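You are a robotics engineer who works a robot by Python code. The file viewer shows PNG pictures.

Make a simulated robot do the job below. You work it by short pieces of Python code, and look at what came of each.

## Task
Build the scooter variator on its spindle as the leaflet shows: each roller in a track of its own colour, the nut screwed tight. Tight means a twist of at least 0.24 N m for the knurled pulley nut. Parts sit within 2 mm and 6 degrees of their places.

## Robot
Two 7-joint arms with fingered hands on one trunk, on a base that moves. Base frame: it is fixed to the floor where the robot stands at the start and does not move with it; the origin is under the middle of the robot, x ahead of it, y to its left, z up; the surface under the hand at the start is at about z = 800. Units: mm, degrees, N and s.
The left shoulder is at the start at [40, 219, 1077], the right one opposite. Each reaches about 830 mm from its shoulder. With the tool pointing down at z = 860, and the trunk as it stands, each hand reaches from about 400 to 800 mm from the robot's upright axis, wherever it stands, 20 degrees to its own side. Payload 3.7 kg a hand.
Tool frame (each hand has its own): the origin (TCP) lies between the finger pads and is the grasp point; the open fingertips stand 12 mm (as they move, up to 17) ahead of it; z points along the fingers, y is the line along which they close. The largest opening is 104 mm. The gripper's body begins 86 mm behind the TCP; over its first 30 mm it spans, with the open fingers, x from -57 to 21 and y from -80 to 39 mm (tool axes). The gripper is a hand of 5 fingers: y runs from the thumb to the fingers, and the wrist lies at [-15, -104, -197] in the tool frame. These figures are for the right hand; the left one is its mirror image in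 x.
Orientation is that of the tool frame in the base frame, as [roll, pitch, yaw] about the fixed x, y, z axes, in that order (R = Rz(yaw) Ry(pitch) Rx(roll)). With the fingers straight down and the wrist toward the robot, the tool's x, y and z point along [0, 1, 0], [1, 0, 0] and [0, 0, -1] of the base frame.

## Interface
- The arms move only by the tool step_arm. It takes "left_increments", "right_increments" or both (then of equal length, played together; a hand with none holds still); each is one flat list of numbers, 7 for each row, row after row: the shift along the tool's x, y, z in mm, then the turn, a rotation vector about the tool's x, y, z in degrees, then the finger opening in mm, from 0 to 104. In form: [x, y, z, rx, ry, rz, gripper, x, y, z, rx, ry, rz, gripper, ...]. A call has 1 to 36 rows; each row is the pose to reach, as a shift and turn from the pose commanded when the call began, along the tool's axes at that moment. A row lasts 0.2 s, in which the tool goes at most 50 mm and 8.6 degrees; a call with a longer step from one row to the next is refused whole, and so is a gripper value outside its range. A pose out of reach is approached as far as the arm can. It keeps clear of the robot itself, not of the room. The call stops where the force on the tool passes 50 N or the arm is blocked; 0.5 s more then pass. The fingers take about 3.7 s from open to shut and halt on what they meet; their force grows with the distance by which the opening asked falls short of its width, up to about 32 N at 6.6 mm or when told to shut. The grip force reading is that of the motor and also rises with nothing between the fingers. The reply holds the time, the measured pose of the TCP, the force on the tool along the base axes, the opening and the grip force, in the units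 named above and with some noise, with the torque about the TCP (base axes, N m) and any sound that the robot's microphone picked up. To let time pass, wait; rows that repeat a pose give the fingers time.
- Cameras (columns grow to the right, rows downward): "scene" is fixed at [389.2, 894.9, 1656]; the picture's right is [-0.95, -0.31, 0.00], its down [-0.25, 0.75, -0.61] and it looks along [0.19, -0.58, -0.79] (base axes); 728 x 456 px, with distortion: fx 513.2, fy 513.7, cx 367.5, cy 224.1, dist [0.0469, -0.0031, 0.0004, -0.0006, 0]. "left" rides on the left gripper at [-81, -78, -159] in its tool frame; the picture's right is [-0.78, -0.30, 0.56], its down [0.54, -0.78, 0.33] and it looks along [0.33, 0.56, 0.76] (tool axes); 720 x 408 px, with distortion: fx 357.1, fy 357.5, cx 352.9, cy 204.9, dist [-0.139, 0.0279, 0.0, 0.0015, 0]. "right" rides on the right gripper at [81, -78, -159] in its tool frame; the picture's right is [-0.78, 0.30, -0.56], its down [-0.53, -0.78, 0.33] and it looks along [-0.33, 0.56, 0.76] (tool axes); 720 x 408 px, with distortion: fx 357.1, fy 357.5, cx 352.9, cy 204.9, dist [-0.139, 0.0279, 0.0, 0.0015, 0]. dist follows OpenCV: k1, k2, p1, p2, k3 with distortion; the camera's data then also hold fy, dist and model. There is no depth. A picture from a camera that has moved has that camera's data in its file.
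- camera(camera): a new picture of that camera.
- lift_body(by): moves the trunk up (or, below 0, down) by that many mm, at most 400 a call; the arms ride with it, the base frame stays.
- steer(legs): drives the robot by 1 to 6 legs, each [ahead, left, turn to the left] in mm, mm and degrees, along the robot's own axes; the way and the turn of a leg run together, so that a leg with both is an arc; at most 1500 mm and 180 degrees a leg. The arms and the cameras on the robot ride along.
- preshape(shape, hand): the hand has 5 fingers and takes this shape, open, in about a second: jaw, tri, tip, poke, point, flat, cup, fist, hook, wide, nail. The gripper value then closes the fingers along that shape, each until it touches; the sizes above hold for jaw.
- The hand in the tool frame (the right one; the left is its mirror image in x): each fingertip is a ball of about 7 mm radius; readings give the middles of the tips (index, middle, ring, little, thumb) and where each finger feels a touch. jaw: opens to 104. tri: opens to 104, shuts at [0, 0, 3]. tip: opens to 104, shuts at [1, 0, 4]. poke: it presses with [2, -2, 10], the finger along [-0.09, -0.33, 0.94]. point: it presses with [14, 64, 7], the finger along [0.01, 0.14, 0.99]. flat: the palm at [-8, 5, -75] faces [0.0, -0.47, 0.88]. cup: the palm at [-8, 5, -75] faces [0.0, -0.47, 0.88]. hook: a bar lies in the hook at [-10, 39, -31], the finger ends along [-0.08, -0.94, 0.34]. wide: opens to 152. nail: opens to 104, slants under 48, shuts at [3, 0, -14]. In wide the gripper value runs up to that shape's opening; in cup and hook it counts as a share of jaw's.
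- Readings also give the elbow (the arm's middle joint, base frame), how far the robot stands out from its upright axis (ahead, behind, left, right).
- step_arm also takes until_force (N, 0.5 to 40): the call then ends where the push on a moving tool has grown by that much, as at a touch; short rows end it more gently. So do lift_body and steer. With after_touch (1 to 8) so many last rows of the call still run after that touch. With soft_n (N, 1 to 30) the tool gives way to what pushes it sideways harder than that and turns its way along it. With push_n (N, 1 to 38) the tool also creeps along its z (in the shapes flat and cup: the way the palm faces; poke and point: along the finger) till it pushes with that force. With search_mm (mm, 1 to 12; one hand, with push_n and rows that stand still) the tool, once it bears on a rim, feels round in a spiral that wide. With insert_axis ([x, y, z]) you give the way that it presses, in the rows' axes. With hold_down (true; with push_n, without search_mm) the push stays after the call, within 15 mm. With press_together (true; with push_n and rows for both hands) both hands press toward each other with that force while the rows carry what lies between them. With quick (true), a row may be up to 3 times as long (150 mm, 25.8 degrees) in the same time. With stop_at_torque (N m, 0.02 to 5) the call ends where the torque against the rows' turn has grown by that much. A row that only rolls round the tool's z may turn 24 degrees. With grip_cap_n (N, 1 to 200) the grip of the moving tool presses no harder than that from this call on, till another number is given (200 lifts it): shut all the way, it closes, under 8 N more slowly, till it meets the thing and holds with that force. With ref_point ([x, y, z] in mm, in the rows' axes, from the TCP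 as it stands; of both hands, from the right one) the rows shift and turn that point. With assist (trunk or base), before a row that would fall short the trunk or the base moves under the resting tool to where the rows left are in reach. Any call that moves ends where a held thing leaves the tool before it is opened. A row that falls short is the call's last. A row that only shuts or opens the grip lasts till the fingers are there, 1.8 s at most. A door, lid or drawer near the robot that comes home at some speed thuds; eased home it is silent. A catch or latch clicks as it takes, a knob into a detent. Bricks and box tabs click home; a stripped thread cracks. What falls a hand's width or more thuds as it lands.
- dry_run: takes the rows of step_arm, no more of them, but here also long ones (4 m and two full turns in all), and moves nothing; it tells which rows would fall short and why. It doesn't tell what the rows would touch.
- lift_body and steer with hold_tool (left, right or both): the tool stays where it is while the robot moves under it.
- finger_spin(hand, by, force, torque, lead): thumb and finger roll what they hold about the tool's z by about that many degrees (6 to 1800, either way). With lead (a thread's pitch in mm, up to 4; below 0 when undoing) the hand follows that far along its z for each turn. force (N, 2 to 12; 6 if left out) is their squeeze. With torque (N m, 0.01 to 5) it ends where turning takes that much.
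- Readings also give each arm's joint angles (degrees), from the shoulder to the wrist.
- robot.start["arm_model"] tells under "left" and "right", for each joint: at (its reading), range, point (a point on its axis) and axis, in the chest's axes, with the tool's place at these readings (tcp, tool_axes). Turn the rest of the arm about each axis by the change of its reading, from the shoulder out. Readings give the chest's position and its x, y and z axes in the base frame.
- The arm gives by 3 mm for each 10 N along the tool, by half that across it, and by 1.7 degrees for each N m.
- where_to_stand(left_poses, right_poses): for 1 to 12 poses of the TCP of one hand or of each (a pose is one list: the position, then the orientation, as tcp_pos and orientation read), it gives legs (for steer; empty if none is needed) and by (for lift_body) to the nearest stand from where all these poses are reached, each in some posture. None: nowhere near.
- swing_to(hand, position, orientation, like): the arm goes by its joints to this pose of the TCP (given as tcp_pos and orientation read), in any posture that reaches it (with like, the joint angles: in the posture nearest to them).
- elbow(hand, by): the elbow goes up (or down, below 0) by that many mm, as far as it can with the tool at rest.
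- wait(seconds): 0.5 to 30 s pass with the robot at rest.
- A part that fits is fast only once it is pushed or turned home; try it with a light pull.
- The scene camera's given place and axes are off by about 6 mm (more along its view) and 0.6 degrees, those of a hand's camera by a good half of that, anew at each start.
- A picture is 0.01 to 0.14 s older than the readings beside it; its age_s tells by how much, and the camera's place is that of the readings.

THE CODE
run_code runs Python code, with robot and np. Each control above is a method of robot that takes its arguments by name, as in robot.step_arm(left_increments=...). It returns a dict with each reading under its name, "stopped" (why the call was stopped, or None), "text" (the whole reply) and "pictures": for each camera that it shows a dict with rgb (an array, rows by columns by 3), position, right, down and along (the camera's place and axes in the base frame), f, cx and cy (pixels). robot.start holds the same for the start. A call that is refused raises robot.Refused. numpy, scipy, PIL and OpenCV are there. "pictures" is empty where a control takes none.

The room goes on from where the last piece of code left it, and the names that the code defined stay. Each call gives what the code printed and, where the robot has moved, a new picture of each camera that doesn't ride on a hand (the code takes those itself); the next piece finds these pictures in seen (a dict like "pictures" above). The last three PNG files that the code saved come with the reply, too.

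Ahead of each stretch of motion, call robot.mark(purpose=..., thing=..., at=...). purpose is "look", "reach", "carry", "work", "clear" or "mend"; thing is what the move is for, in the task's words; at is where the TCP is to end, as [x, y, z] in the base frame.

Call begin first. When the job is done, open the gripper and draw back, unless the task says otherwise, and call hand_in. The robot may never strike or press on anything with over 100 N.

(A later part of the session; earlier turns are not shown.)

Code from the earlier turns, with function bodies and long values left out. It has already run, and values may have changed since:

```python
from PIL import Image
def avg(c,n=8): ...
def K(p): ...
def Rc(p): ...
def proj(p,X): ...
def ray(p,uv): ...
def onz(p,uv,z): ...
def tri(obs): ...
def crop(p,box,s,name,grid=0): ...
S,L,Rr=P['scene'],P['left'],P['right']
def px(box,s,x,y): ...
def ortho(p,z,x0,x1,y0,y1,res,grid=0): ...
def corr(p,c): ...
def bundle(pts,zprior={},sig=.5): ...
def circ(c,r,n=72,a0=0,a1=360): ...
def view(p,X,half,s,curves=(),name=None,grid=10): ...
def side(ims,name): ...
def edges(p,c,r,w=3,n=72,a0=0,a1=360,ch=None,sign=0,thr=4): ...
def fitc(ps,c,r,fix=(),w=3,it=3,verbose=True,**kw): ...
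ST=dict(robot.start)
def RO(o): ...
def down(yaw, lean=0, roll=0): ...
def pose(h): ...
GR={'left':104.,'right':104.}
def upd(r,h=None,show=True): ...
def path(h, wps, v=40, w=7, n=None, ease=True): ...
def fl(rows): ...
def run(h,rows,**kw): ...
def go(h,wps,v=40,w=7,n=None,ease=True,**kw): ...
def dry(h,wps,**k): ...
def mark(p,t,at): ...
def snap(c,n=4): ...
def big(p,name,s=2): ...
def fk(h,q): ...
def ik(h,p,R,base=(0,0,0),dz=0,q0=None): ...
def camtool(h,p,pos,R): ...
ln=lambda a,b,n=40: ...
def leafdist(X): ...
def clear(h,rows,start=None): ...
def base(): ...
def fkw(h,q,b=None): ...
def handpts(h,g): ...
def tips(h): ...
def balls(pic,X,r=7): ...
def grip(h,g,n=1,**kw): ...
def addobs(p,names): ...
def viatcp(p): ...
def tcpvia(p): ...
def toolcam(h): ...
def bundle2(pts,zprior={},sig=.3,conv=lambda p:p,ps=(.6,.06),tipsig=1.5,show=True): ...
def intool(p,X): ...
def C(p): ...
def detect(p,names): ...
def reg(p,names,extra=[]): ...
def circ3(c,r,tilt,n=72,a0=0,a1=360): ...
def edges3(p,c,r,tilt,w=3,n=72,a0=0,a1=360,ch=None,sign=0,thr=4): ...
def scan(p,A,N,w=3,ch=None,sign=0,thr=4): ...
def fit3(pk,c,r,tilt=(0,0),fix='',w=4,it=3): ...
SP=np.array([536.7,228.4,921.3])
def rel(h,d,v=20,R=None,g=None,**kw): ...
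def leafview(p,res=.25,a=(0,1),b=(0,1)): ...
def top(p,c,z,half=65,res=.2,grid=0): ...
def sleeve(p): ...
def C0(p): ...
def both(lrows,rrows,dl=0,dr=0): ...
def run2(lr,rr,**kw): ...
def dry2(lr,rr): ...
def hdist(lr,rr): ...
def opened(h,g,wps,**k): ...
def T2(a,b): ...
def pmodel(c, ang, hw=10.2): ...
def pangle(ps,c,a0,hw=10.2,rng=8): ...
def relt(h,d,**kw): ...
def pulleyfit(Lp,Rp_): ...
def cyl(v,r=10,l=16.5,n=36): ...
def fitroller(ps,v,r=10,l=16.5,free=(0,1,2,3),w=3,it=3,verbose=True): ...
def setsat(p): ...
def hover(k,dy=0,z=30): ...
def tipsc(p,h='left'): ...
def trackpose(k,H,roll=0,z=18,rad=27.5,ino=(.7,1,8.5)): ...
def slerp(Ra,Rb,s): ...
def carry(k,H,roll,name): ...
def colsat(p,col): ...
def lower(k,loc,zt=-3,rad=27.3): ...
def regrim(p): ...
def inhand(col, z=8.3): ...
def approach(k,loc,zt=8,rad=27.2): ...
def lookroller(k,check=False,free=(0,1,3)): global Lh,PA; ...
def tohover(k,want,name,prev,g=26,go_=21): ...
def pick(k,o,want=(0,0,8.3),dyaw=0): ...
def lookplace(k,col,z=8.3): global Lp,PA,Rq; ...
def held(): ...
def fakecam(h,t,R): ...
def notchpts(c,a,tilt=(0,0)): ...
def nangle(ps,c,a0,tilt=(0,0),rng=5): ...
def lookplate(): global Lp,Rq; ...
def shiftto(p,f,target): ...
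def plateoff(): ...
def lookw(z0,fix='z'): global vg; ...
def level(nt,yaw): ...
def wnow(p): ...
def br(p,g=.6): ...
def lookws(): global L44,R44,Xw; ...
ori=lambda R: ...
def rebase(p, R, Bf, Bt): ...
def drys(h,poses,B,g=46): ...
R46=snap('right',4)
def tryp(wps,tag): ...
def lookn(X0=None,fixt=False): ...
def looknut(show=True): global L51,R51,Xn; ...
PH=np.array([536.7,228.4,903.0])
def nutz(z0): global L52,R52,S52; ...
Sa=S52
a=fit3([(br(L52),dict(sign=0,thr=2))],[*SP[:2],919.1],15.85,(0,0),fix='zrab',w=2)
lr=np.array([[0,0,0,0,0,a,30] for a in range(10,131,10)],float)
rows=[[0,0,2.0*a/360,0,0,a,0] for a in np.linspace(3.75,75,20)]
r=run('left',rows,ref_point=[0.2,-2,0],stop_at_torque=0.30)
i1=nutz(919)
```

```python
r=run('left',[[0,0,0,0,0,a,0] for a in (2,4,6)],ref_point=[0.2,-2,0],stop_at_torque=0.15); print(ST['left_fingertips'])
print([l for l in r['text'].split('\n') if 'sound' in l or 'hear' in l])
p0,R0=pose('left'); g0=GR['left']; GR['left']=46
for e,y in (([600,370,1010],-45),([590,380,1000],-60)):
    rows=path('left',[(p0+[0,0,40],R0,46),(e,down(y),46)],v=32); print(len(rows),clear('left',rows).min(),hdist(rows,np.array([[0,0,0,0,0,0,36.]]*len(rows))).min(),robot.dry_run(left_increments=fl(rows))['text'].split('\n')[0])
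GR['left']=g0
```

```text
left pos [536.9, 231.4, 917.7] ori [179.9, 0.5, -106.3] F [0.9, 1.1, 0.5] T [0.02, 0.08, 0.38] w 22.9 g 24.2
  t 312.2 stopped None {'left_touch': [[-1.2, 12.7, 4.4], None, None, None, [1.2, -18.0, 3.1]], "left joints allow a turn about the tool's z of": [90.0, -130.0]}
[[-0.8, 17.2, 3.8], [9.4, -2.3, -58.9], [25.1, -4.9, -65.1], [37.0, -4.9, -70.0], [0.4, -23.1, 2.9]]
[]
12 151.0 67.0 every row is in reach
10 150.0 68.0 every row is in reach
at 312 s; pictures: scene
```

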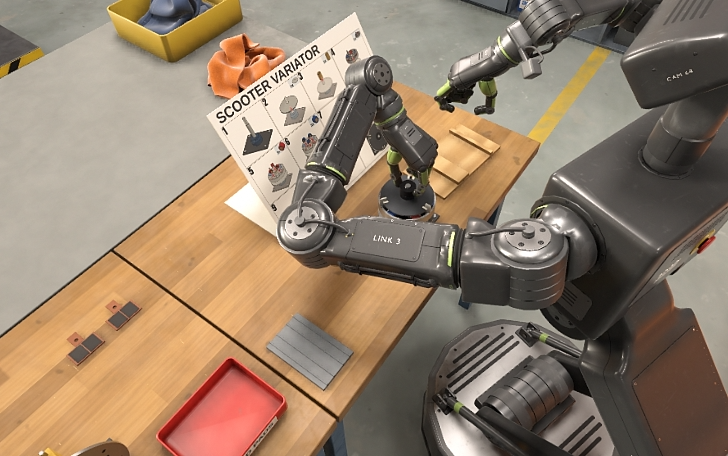

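```python
e=[595,380,1005]
mark('clear','nut',e)
grip('left',44)
p0,R0=pose('left')
go('left',[(p0+[0,0,40],R0,55),(e,down(-60),85)],v=32)
R53=snap('right',8); S53=snap('scene',12); L53=snap('left',6); reg(R53,['b2','b3','b4'])
fit3([(R53,dict(sign=0,thr=2))],[*SP[:2],919.1],15.85,(0,0),fix='xy',w=2)
for p in (R46,R53): fit3([(p,dict(sign=0,thr=2))],[*SP[:2],893.5],53.5,(0,0),fix='xy',w=2)
print(nangle([R53,S53],PH,-81,rng=25))
side([view(R53,[*SP[:2],875],90,5),view(S53,[*SP[:2],875],45,10)],'a.png'); big(R53,'b.png')
side([Image.fromarray(S['rgb']),Image.fromarray(S53['rgb'])],'c.png')
```

```text
left pos [537.0, 231.0, 917.8] ori [-179.8, 0.4, -107.0] F [-0.6, -0.2, 0.0] T [-0.02, -0.02, -0.01] w 44.4 g 0.1
  t 313.7 stopped None {'left_mean force': [0.64, 1.09, -0.09], 'right_mean force': [0.08, 0.04, -0.06], "left joints allow a turn about the tool's z of": [90.0, -130.0]}
left pos [591.6, 380.1, 1003.8] ori [179.8, 0.0, -60.2] F [0.7, -0.5, -0.5] T [-0.03, 0.01, 0.04] w 85.3 g 0.1
  t 316.2 stopped None {"left joints allow a turn about the tool's z of": [110.0, -120.0]}
reg right ['b2', 'b3', 'b4'] [-1.14 -0.1   0.47 -0.03 -0.01  0.03] res [ 0.4  0.1 -0.4 -0.1 -0.1  0.1]
fit3 [ 5.3670e+02  2.2840e+02  9.1901e+02  1.5920e+01 -1.8900e+00 -9.0000e-01] [70] 0.25
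fit3 [536.7  228.4  891.92  53.42  -1.48  -1.59] [64] 0.3
fit3 [536.7  228.4  892.02  53.58  -1.77  -1.2 ] [61] 0.22
[-82.65, -82.4]
None right box (np.int64(88), np.int64(31)) s 5
None scene box (np.int64(361), np.int64(156)) s 10
at 316 s; pictures: scene, a.png, b.png, c.png
```

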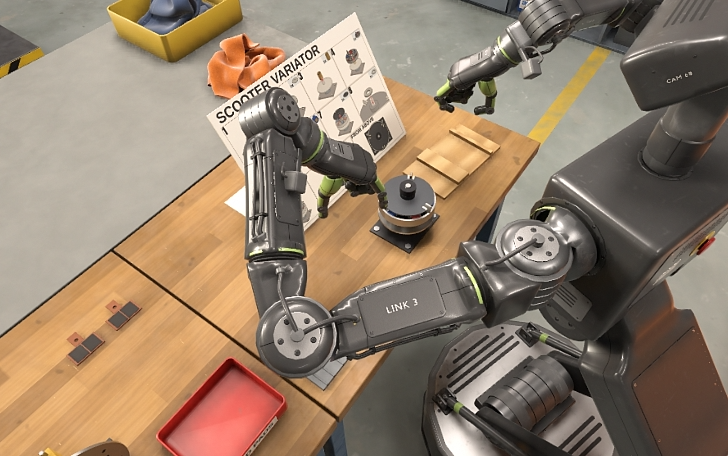

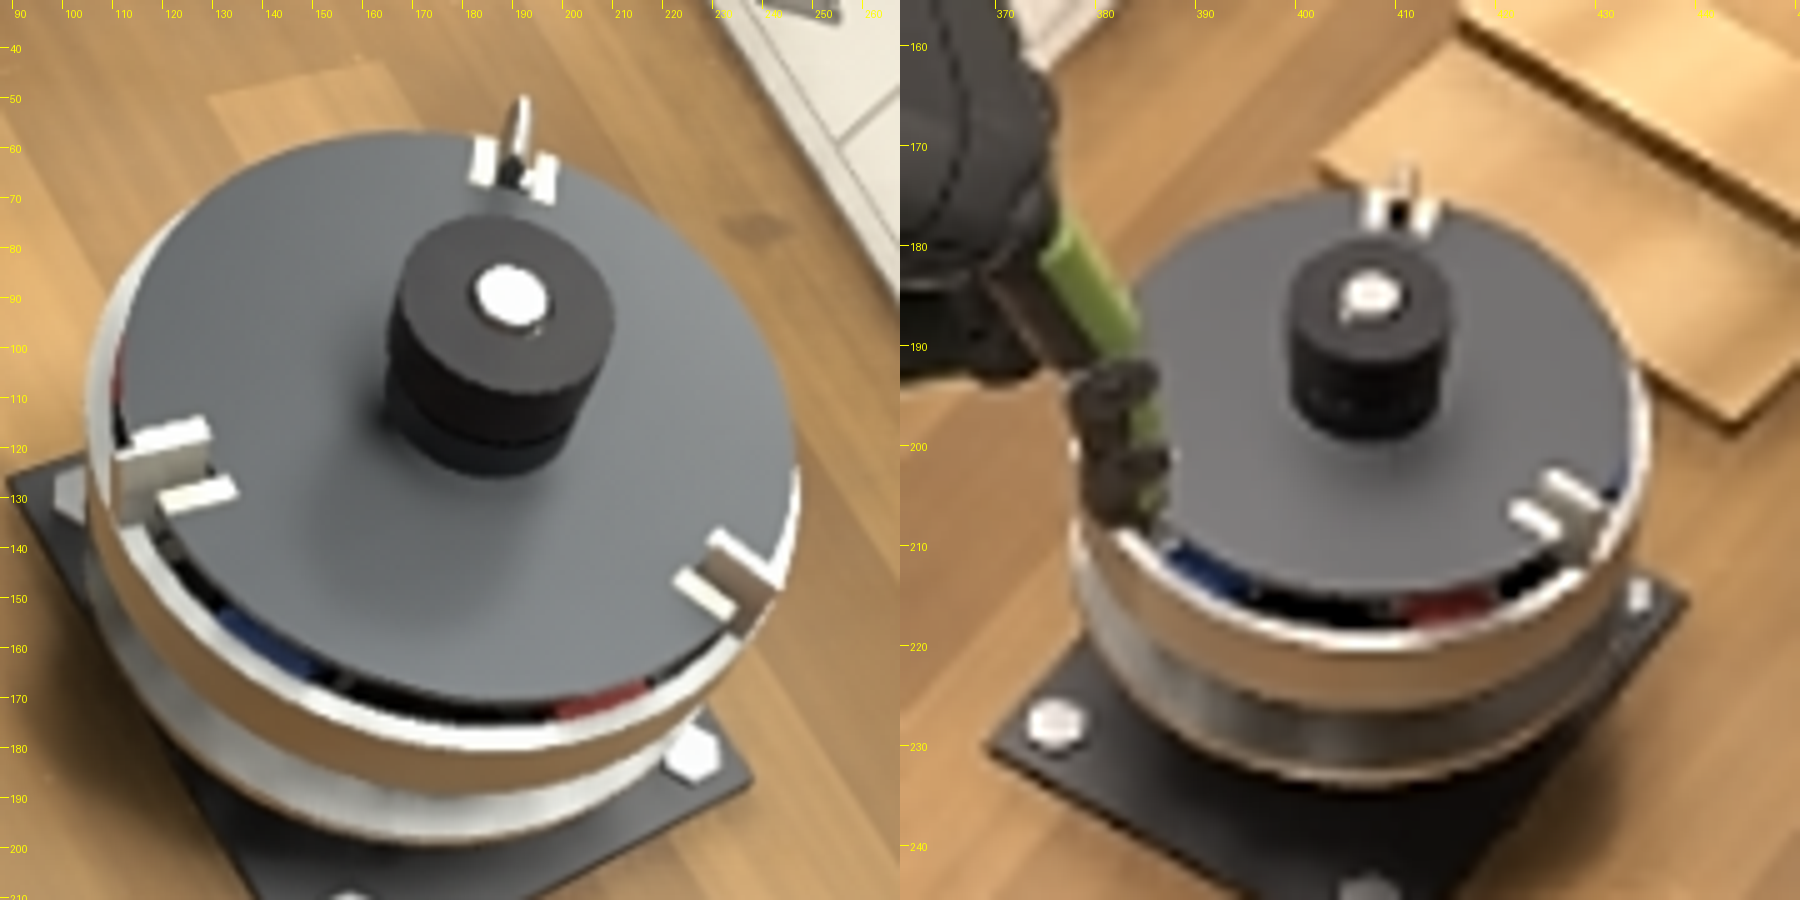

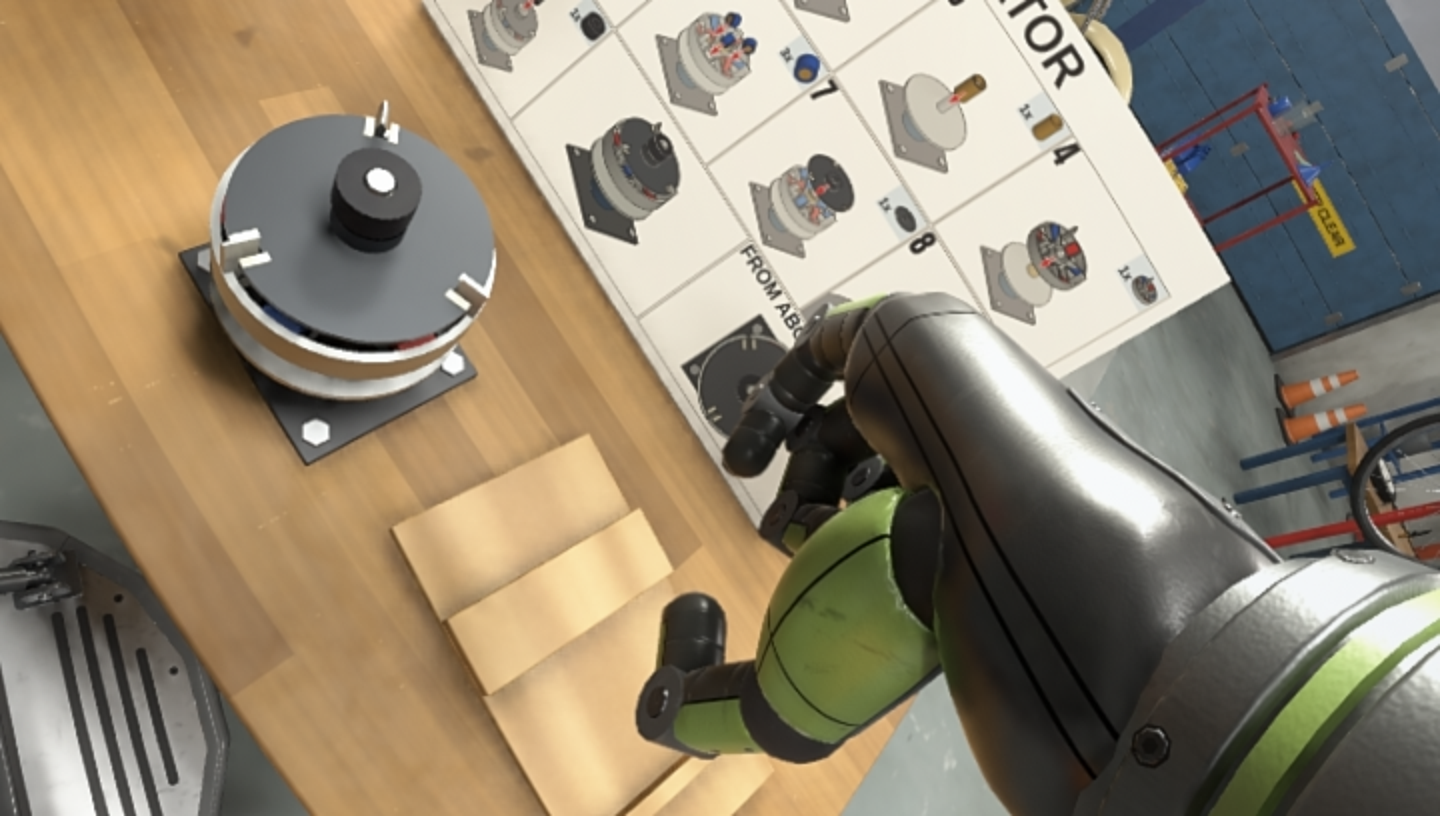

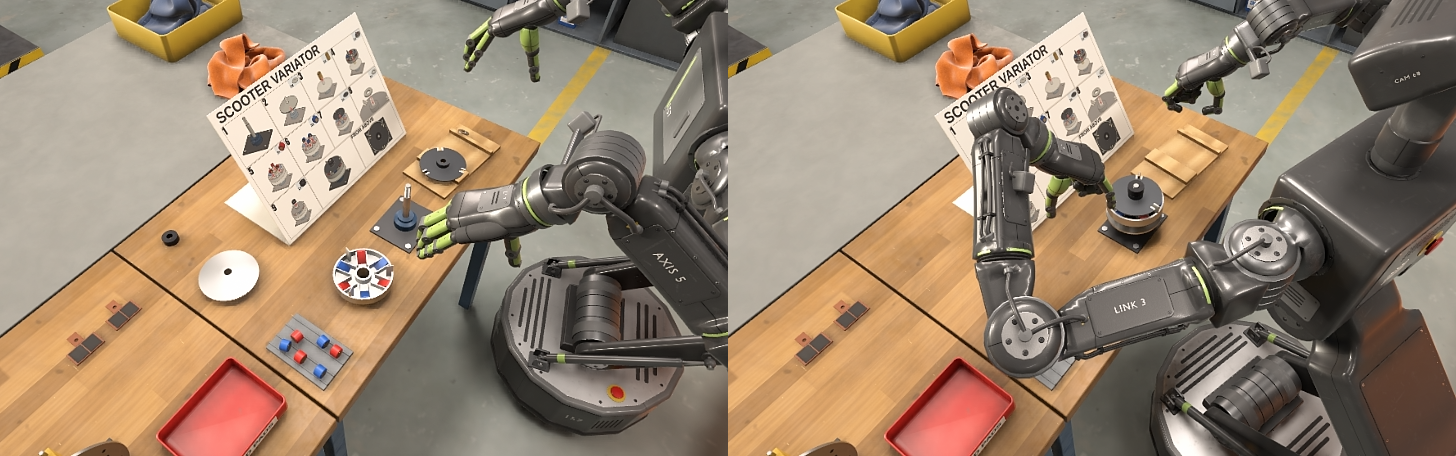

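Request:
hand_in()

```text
Handed in.
```

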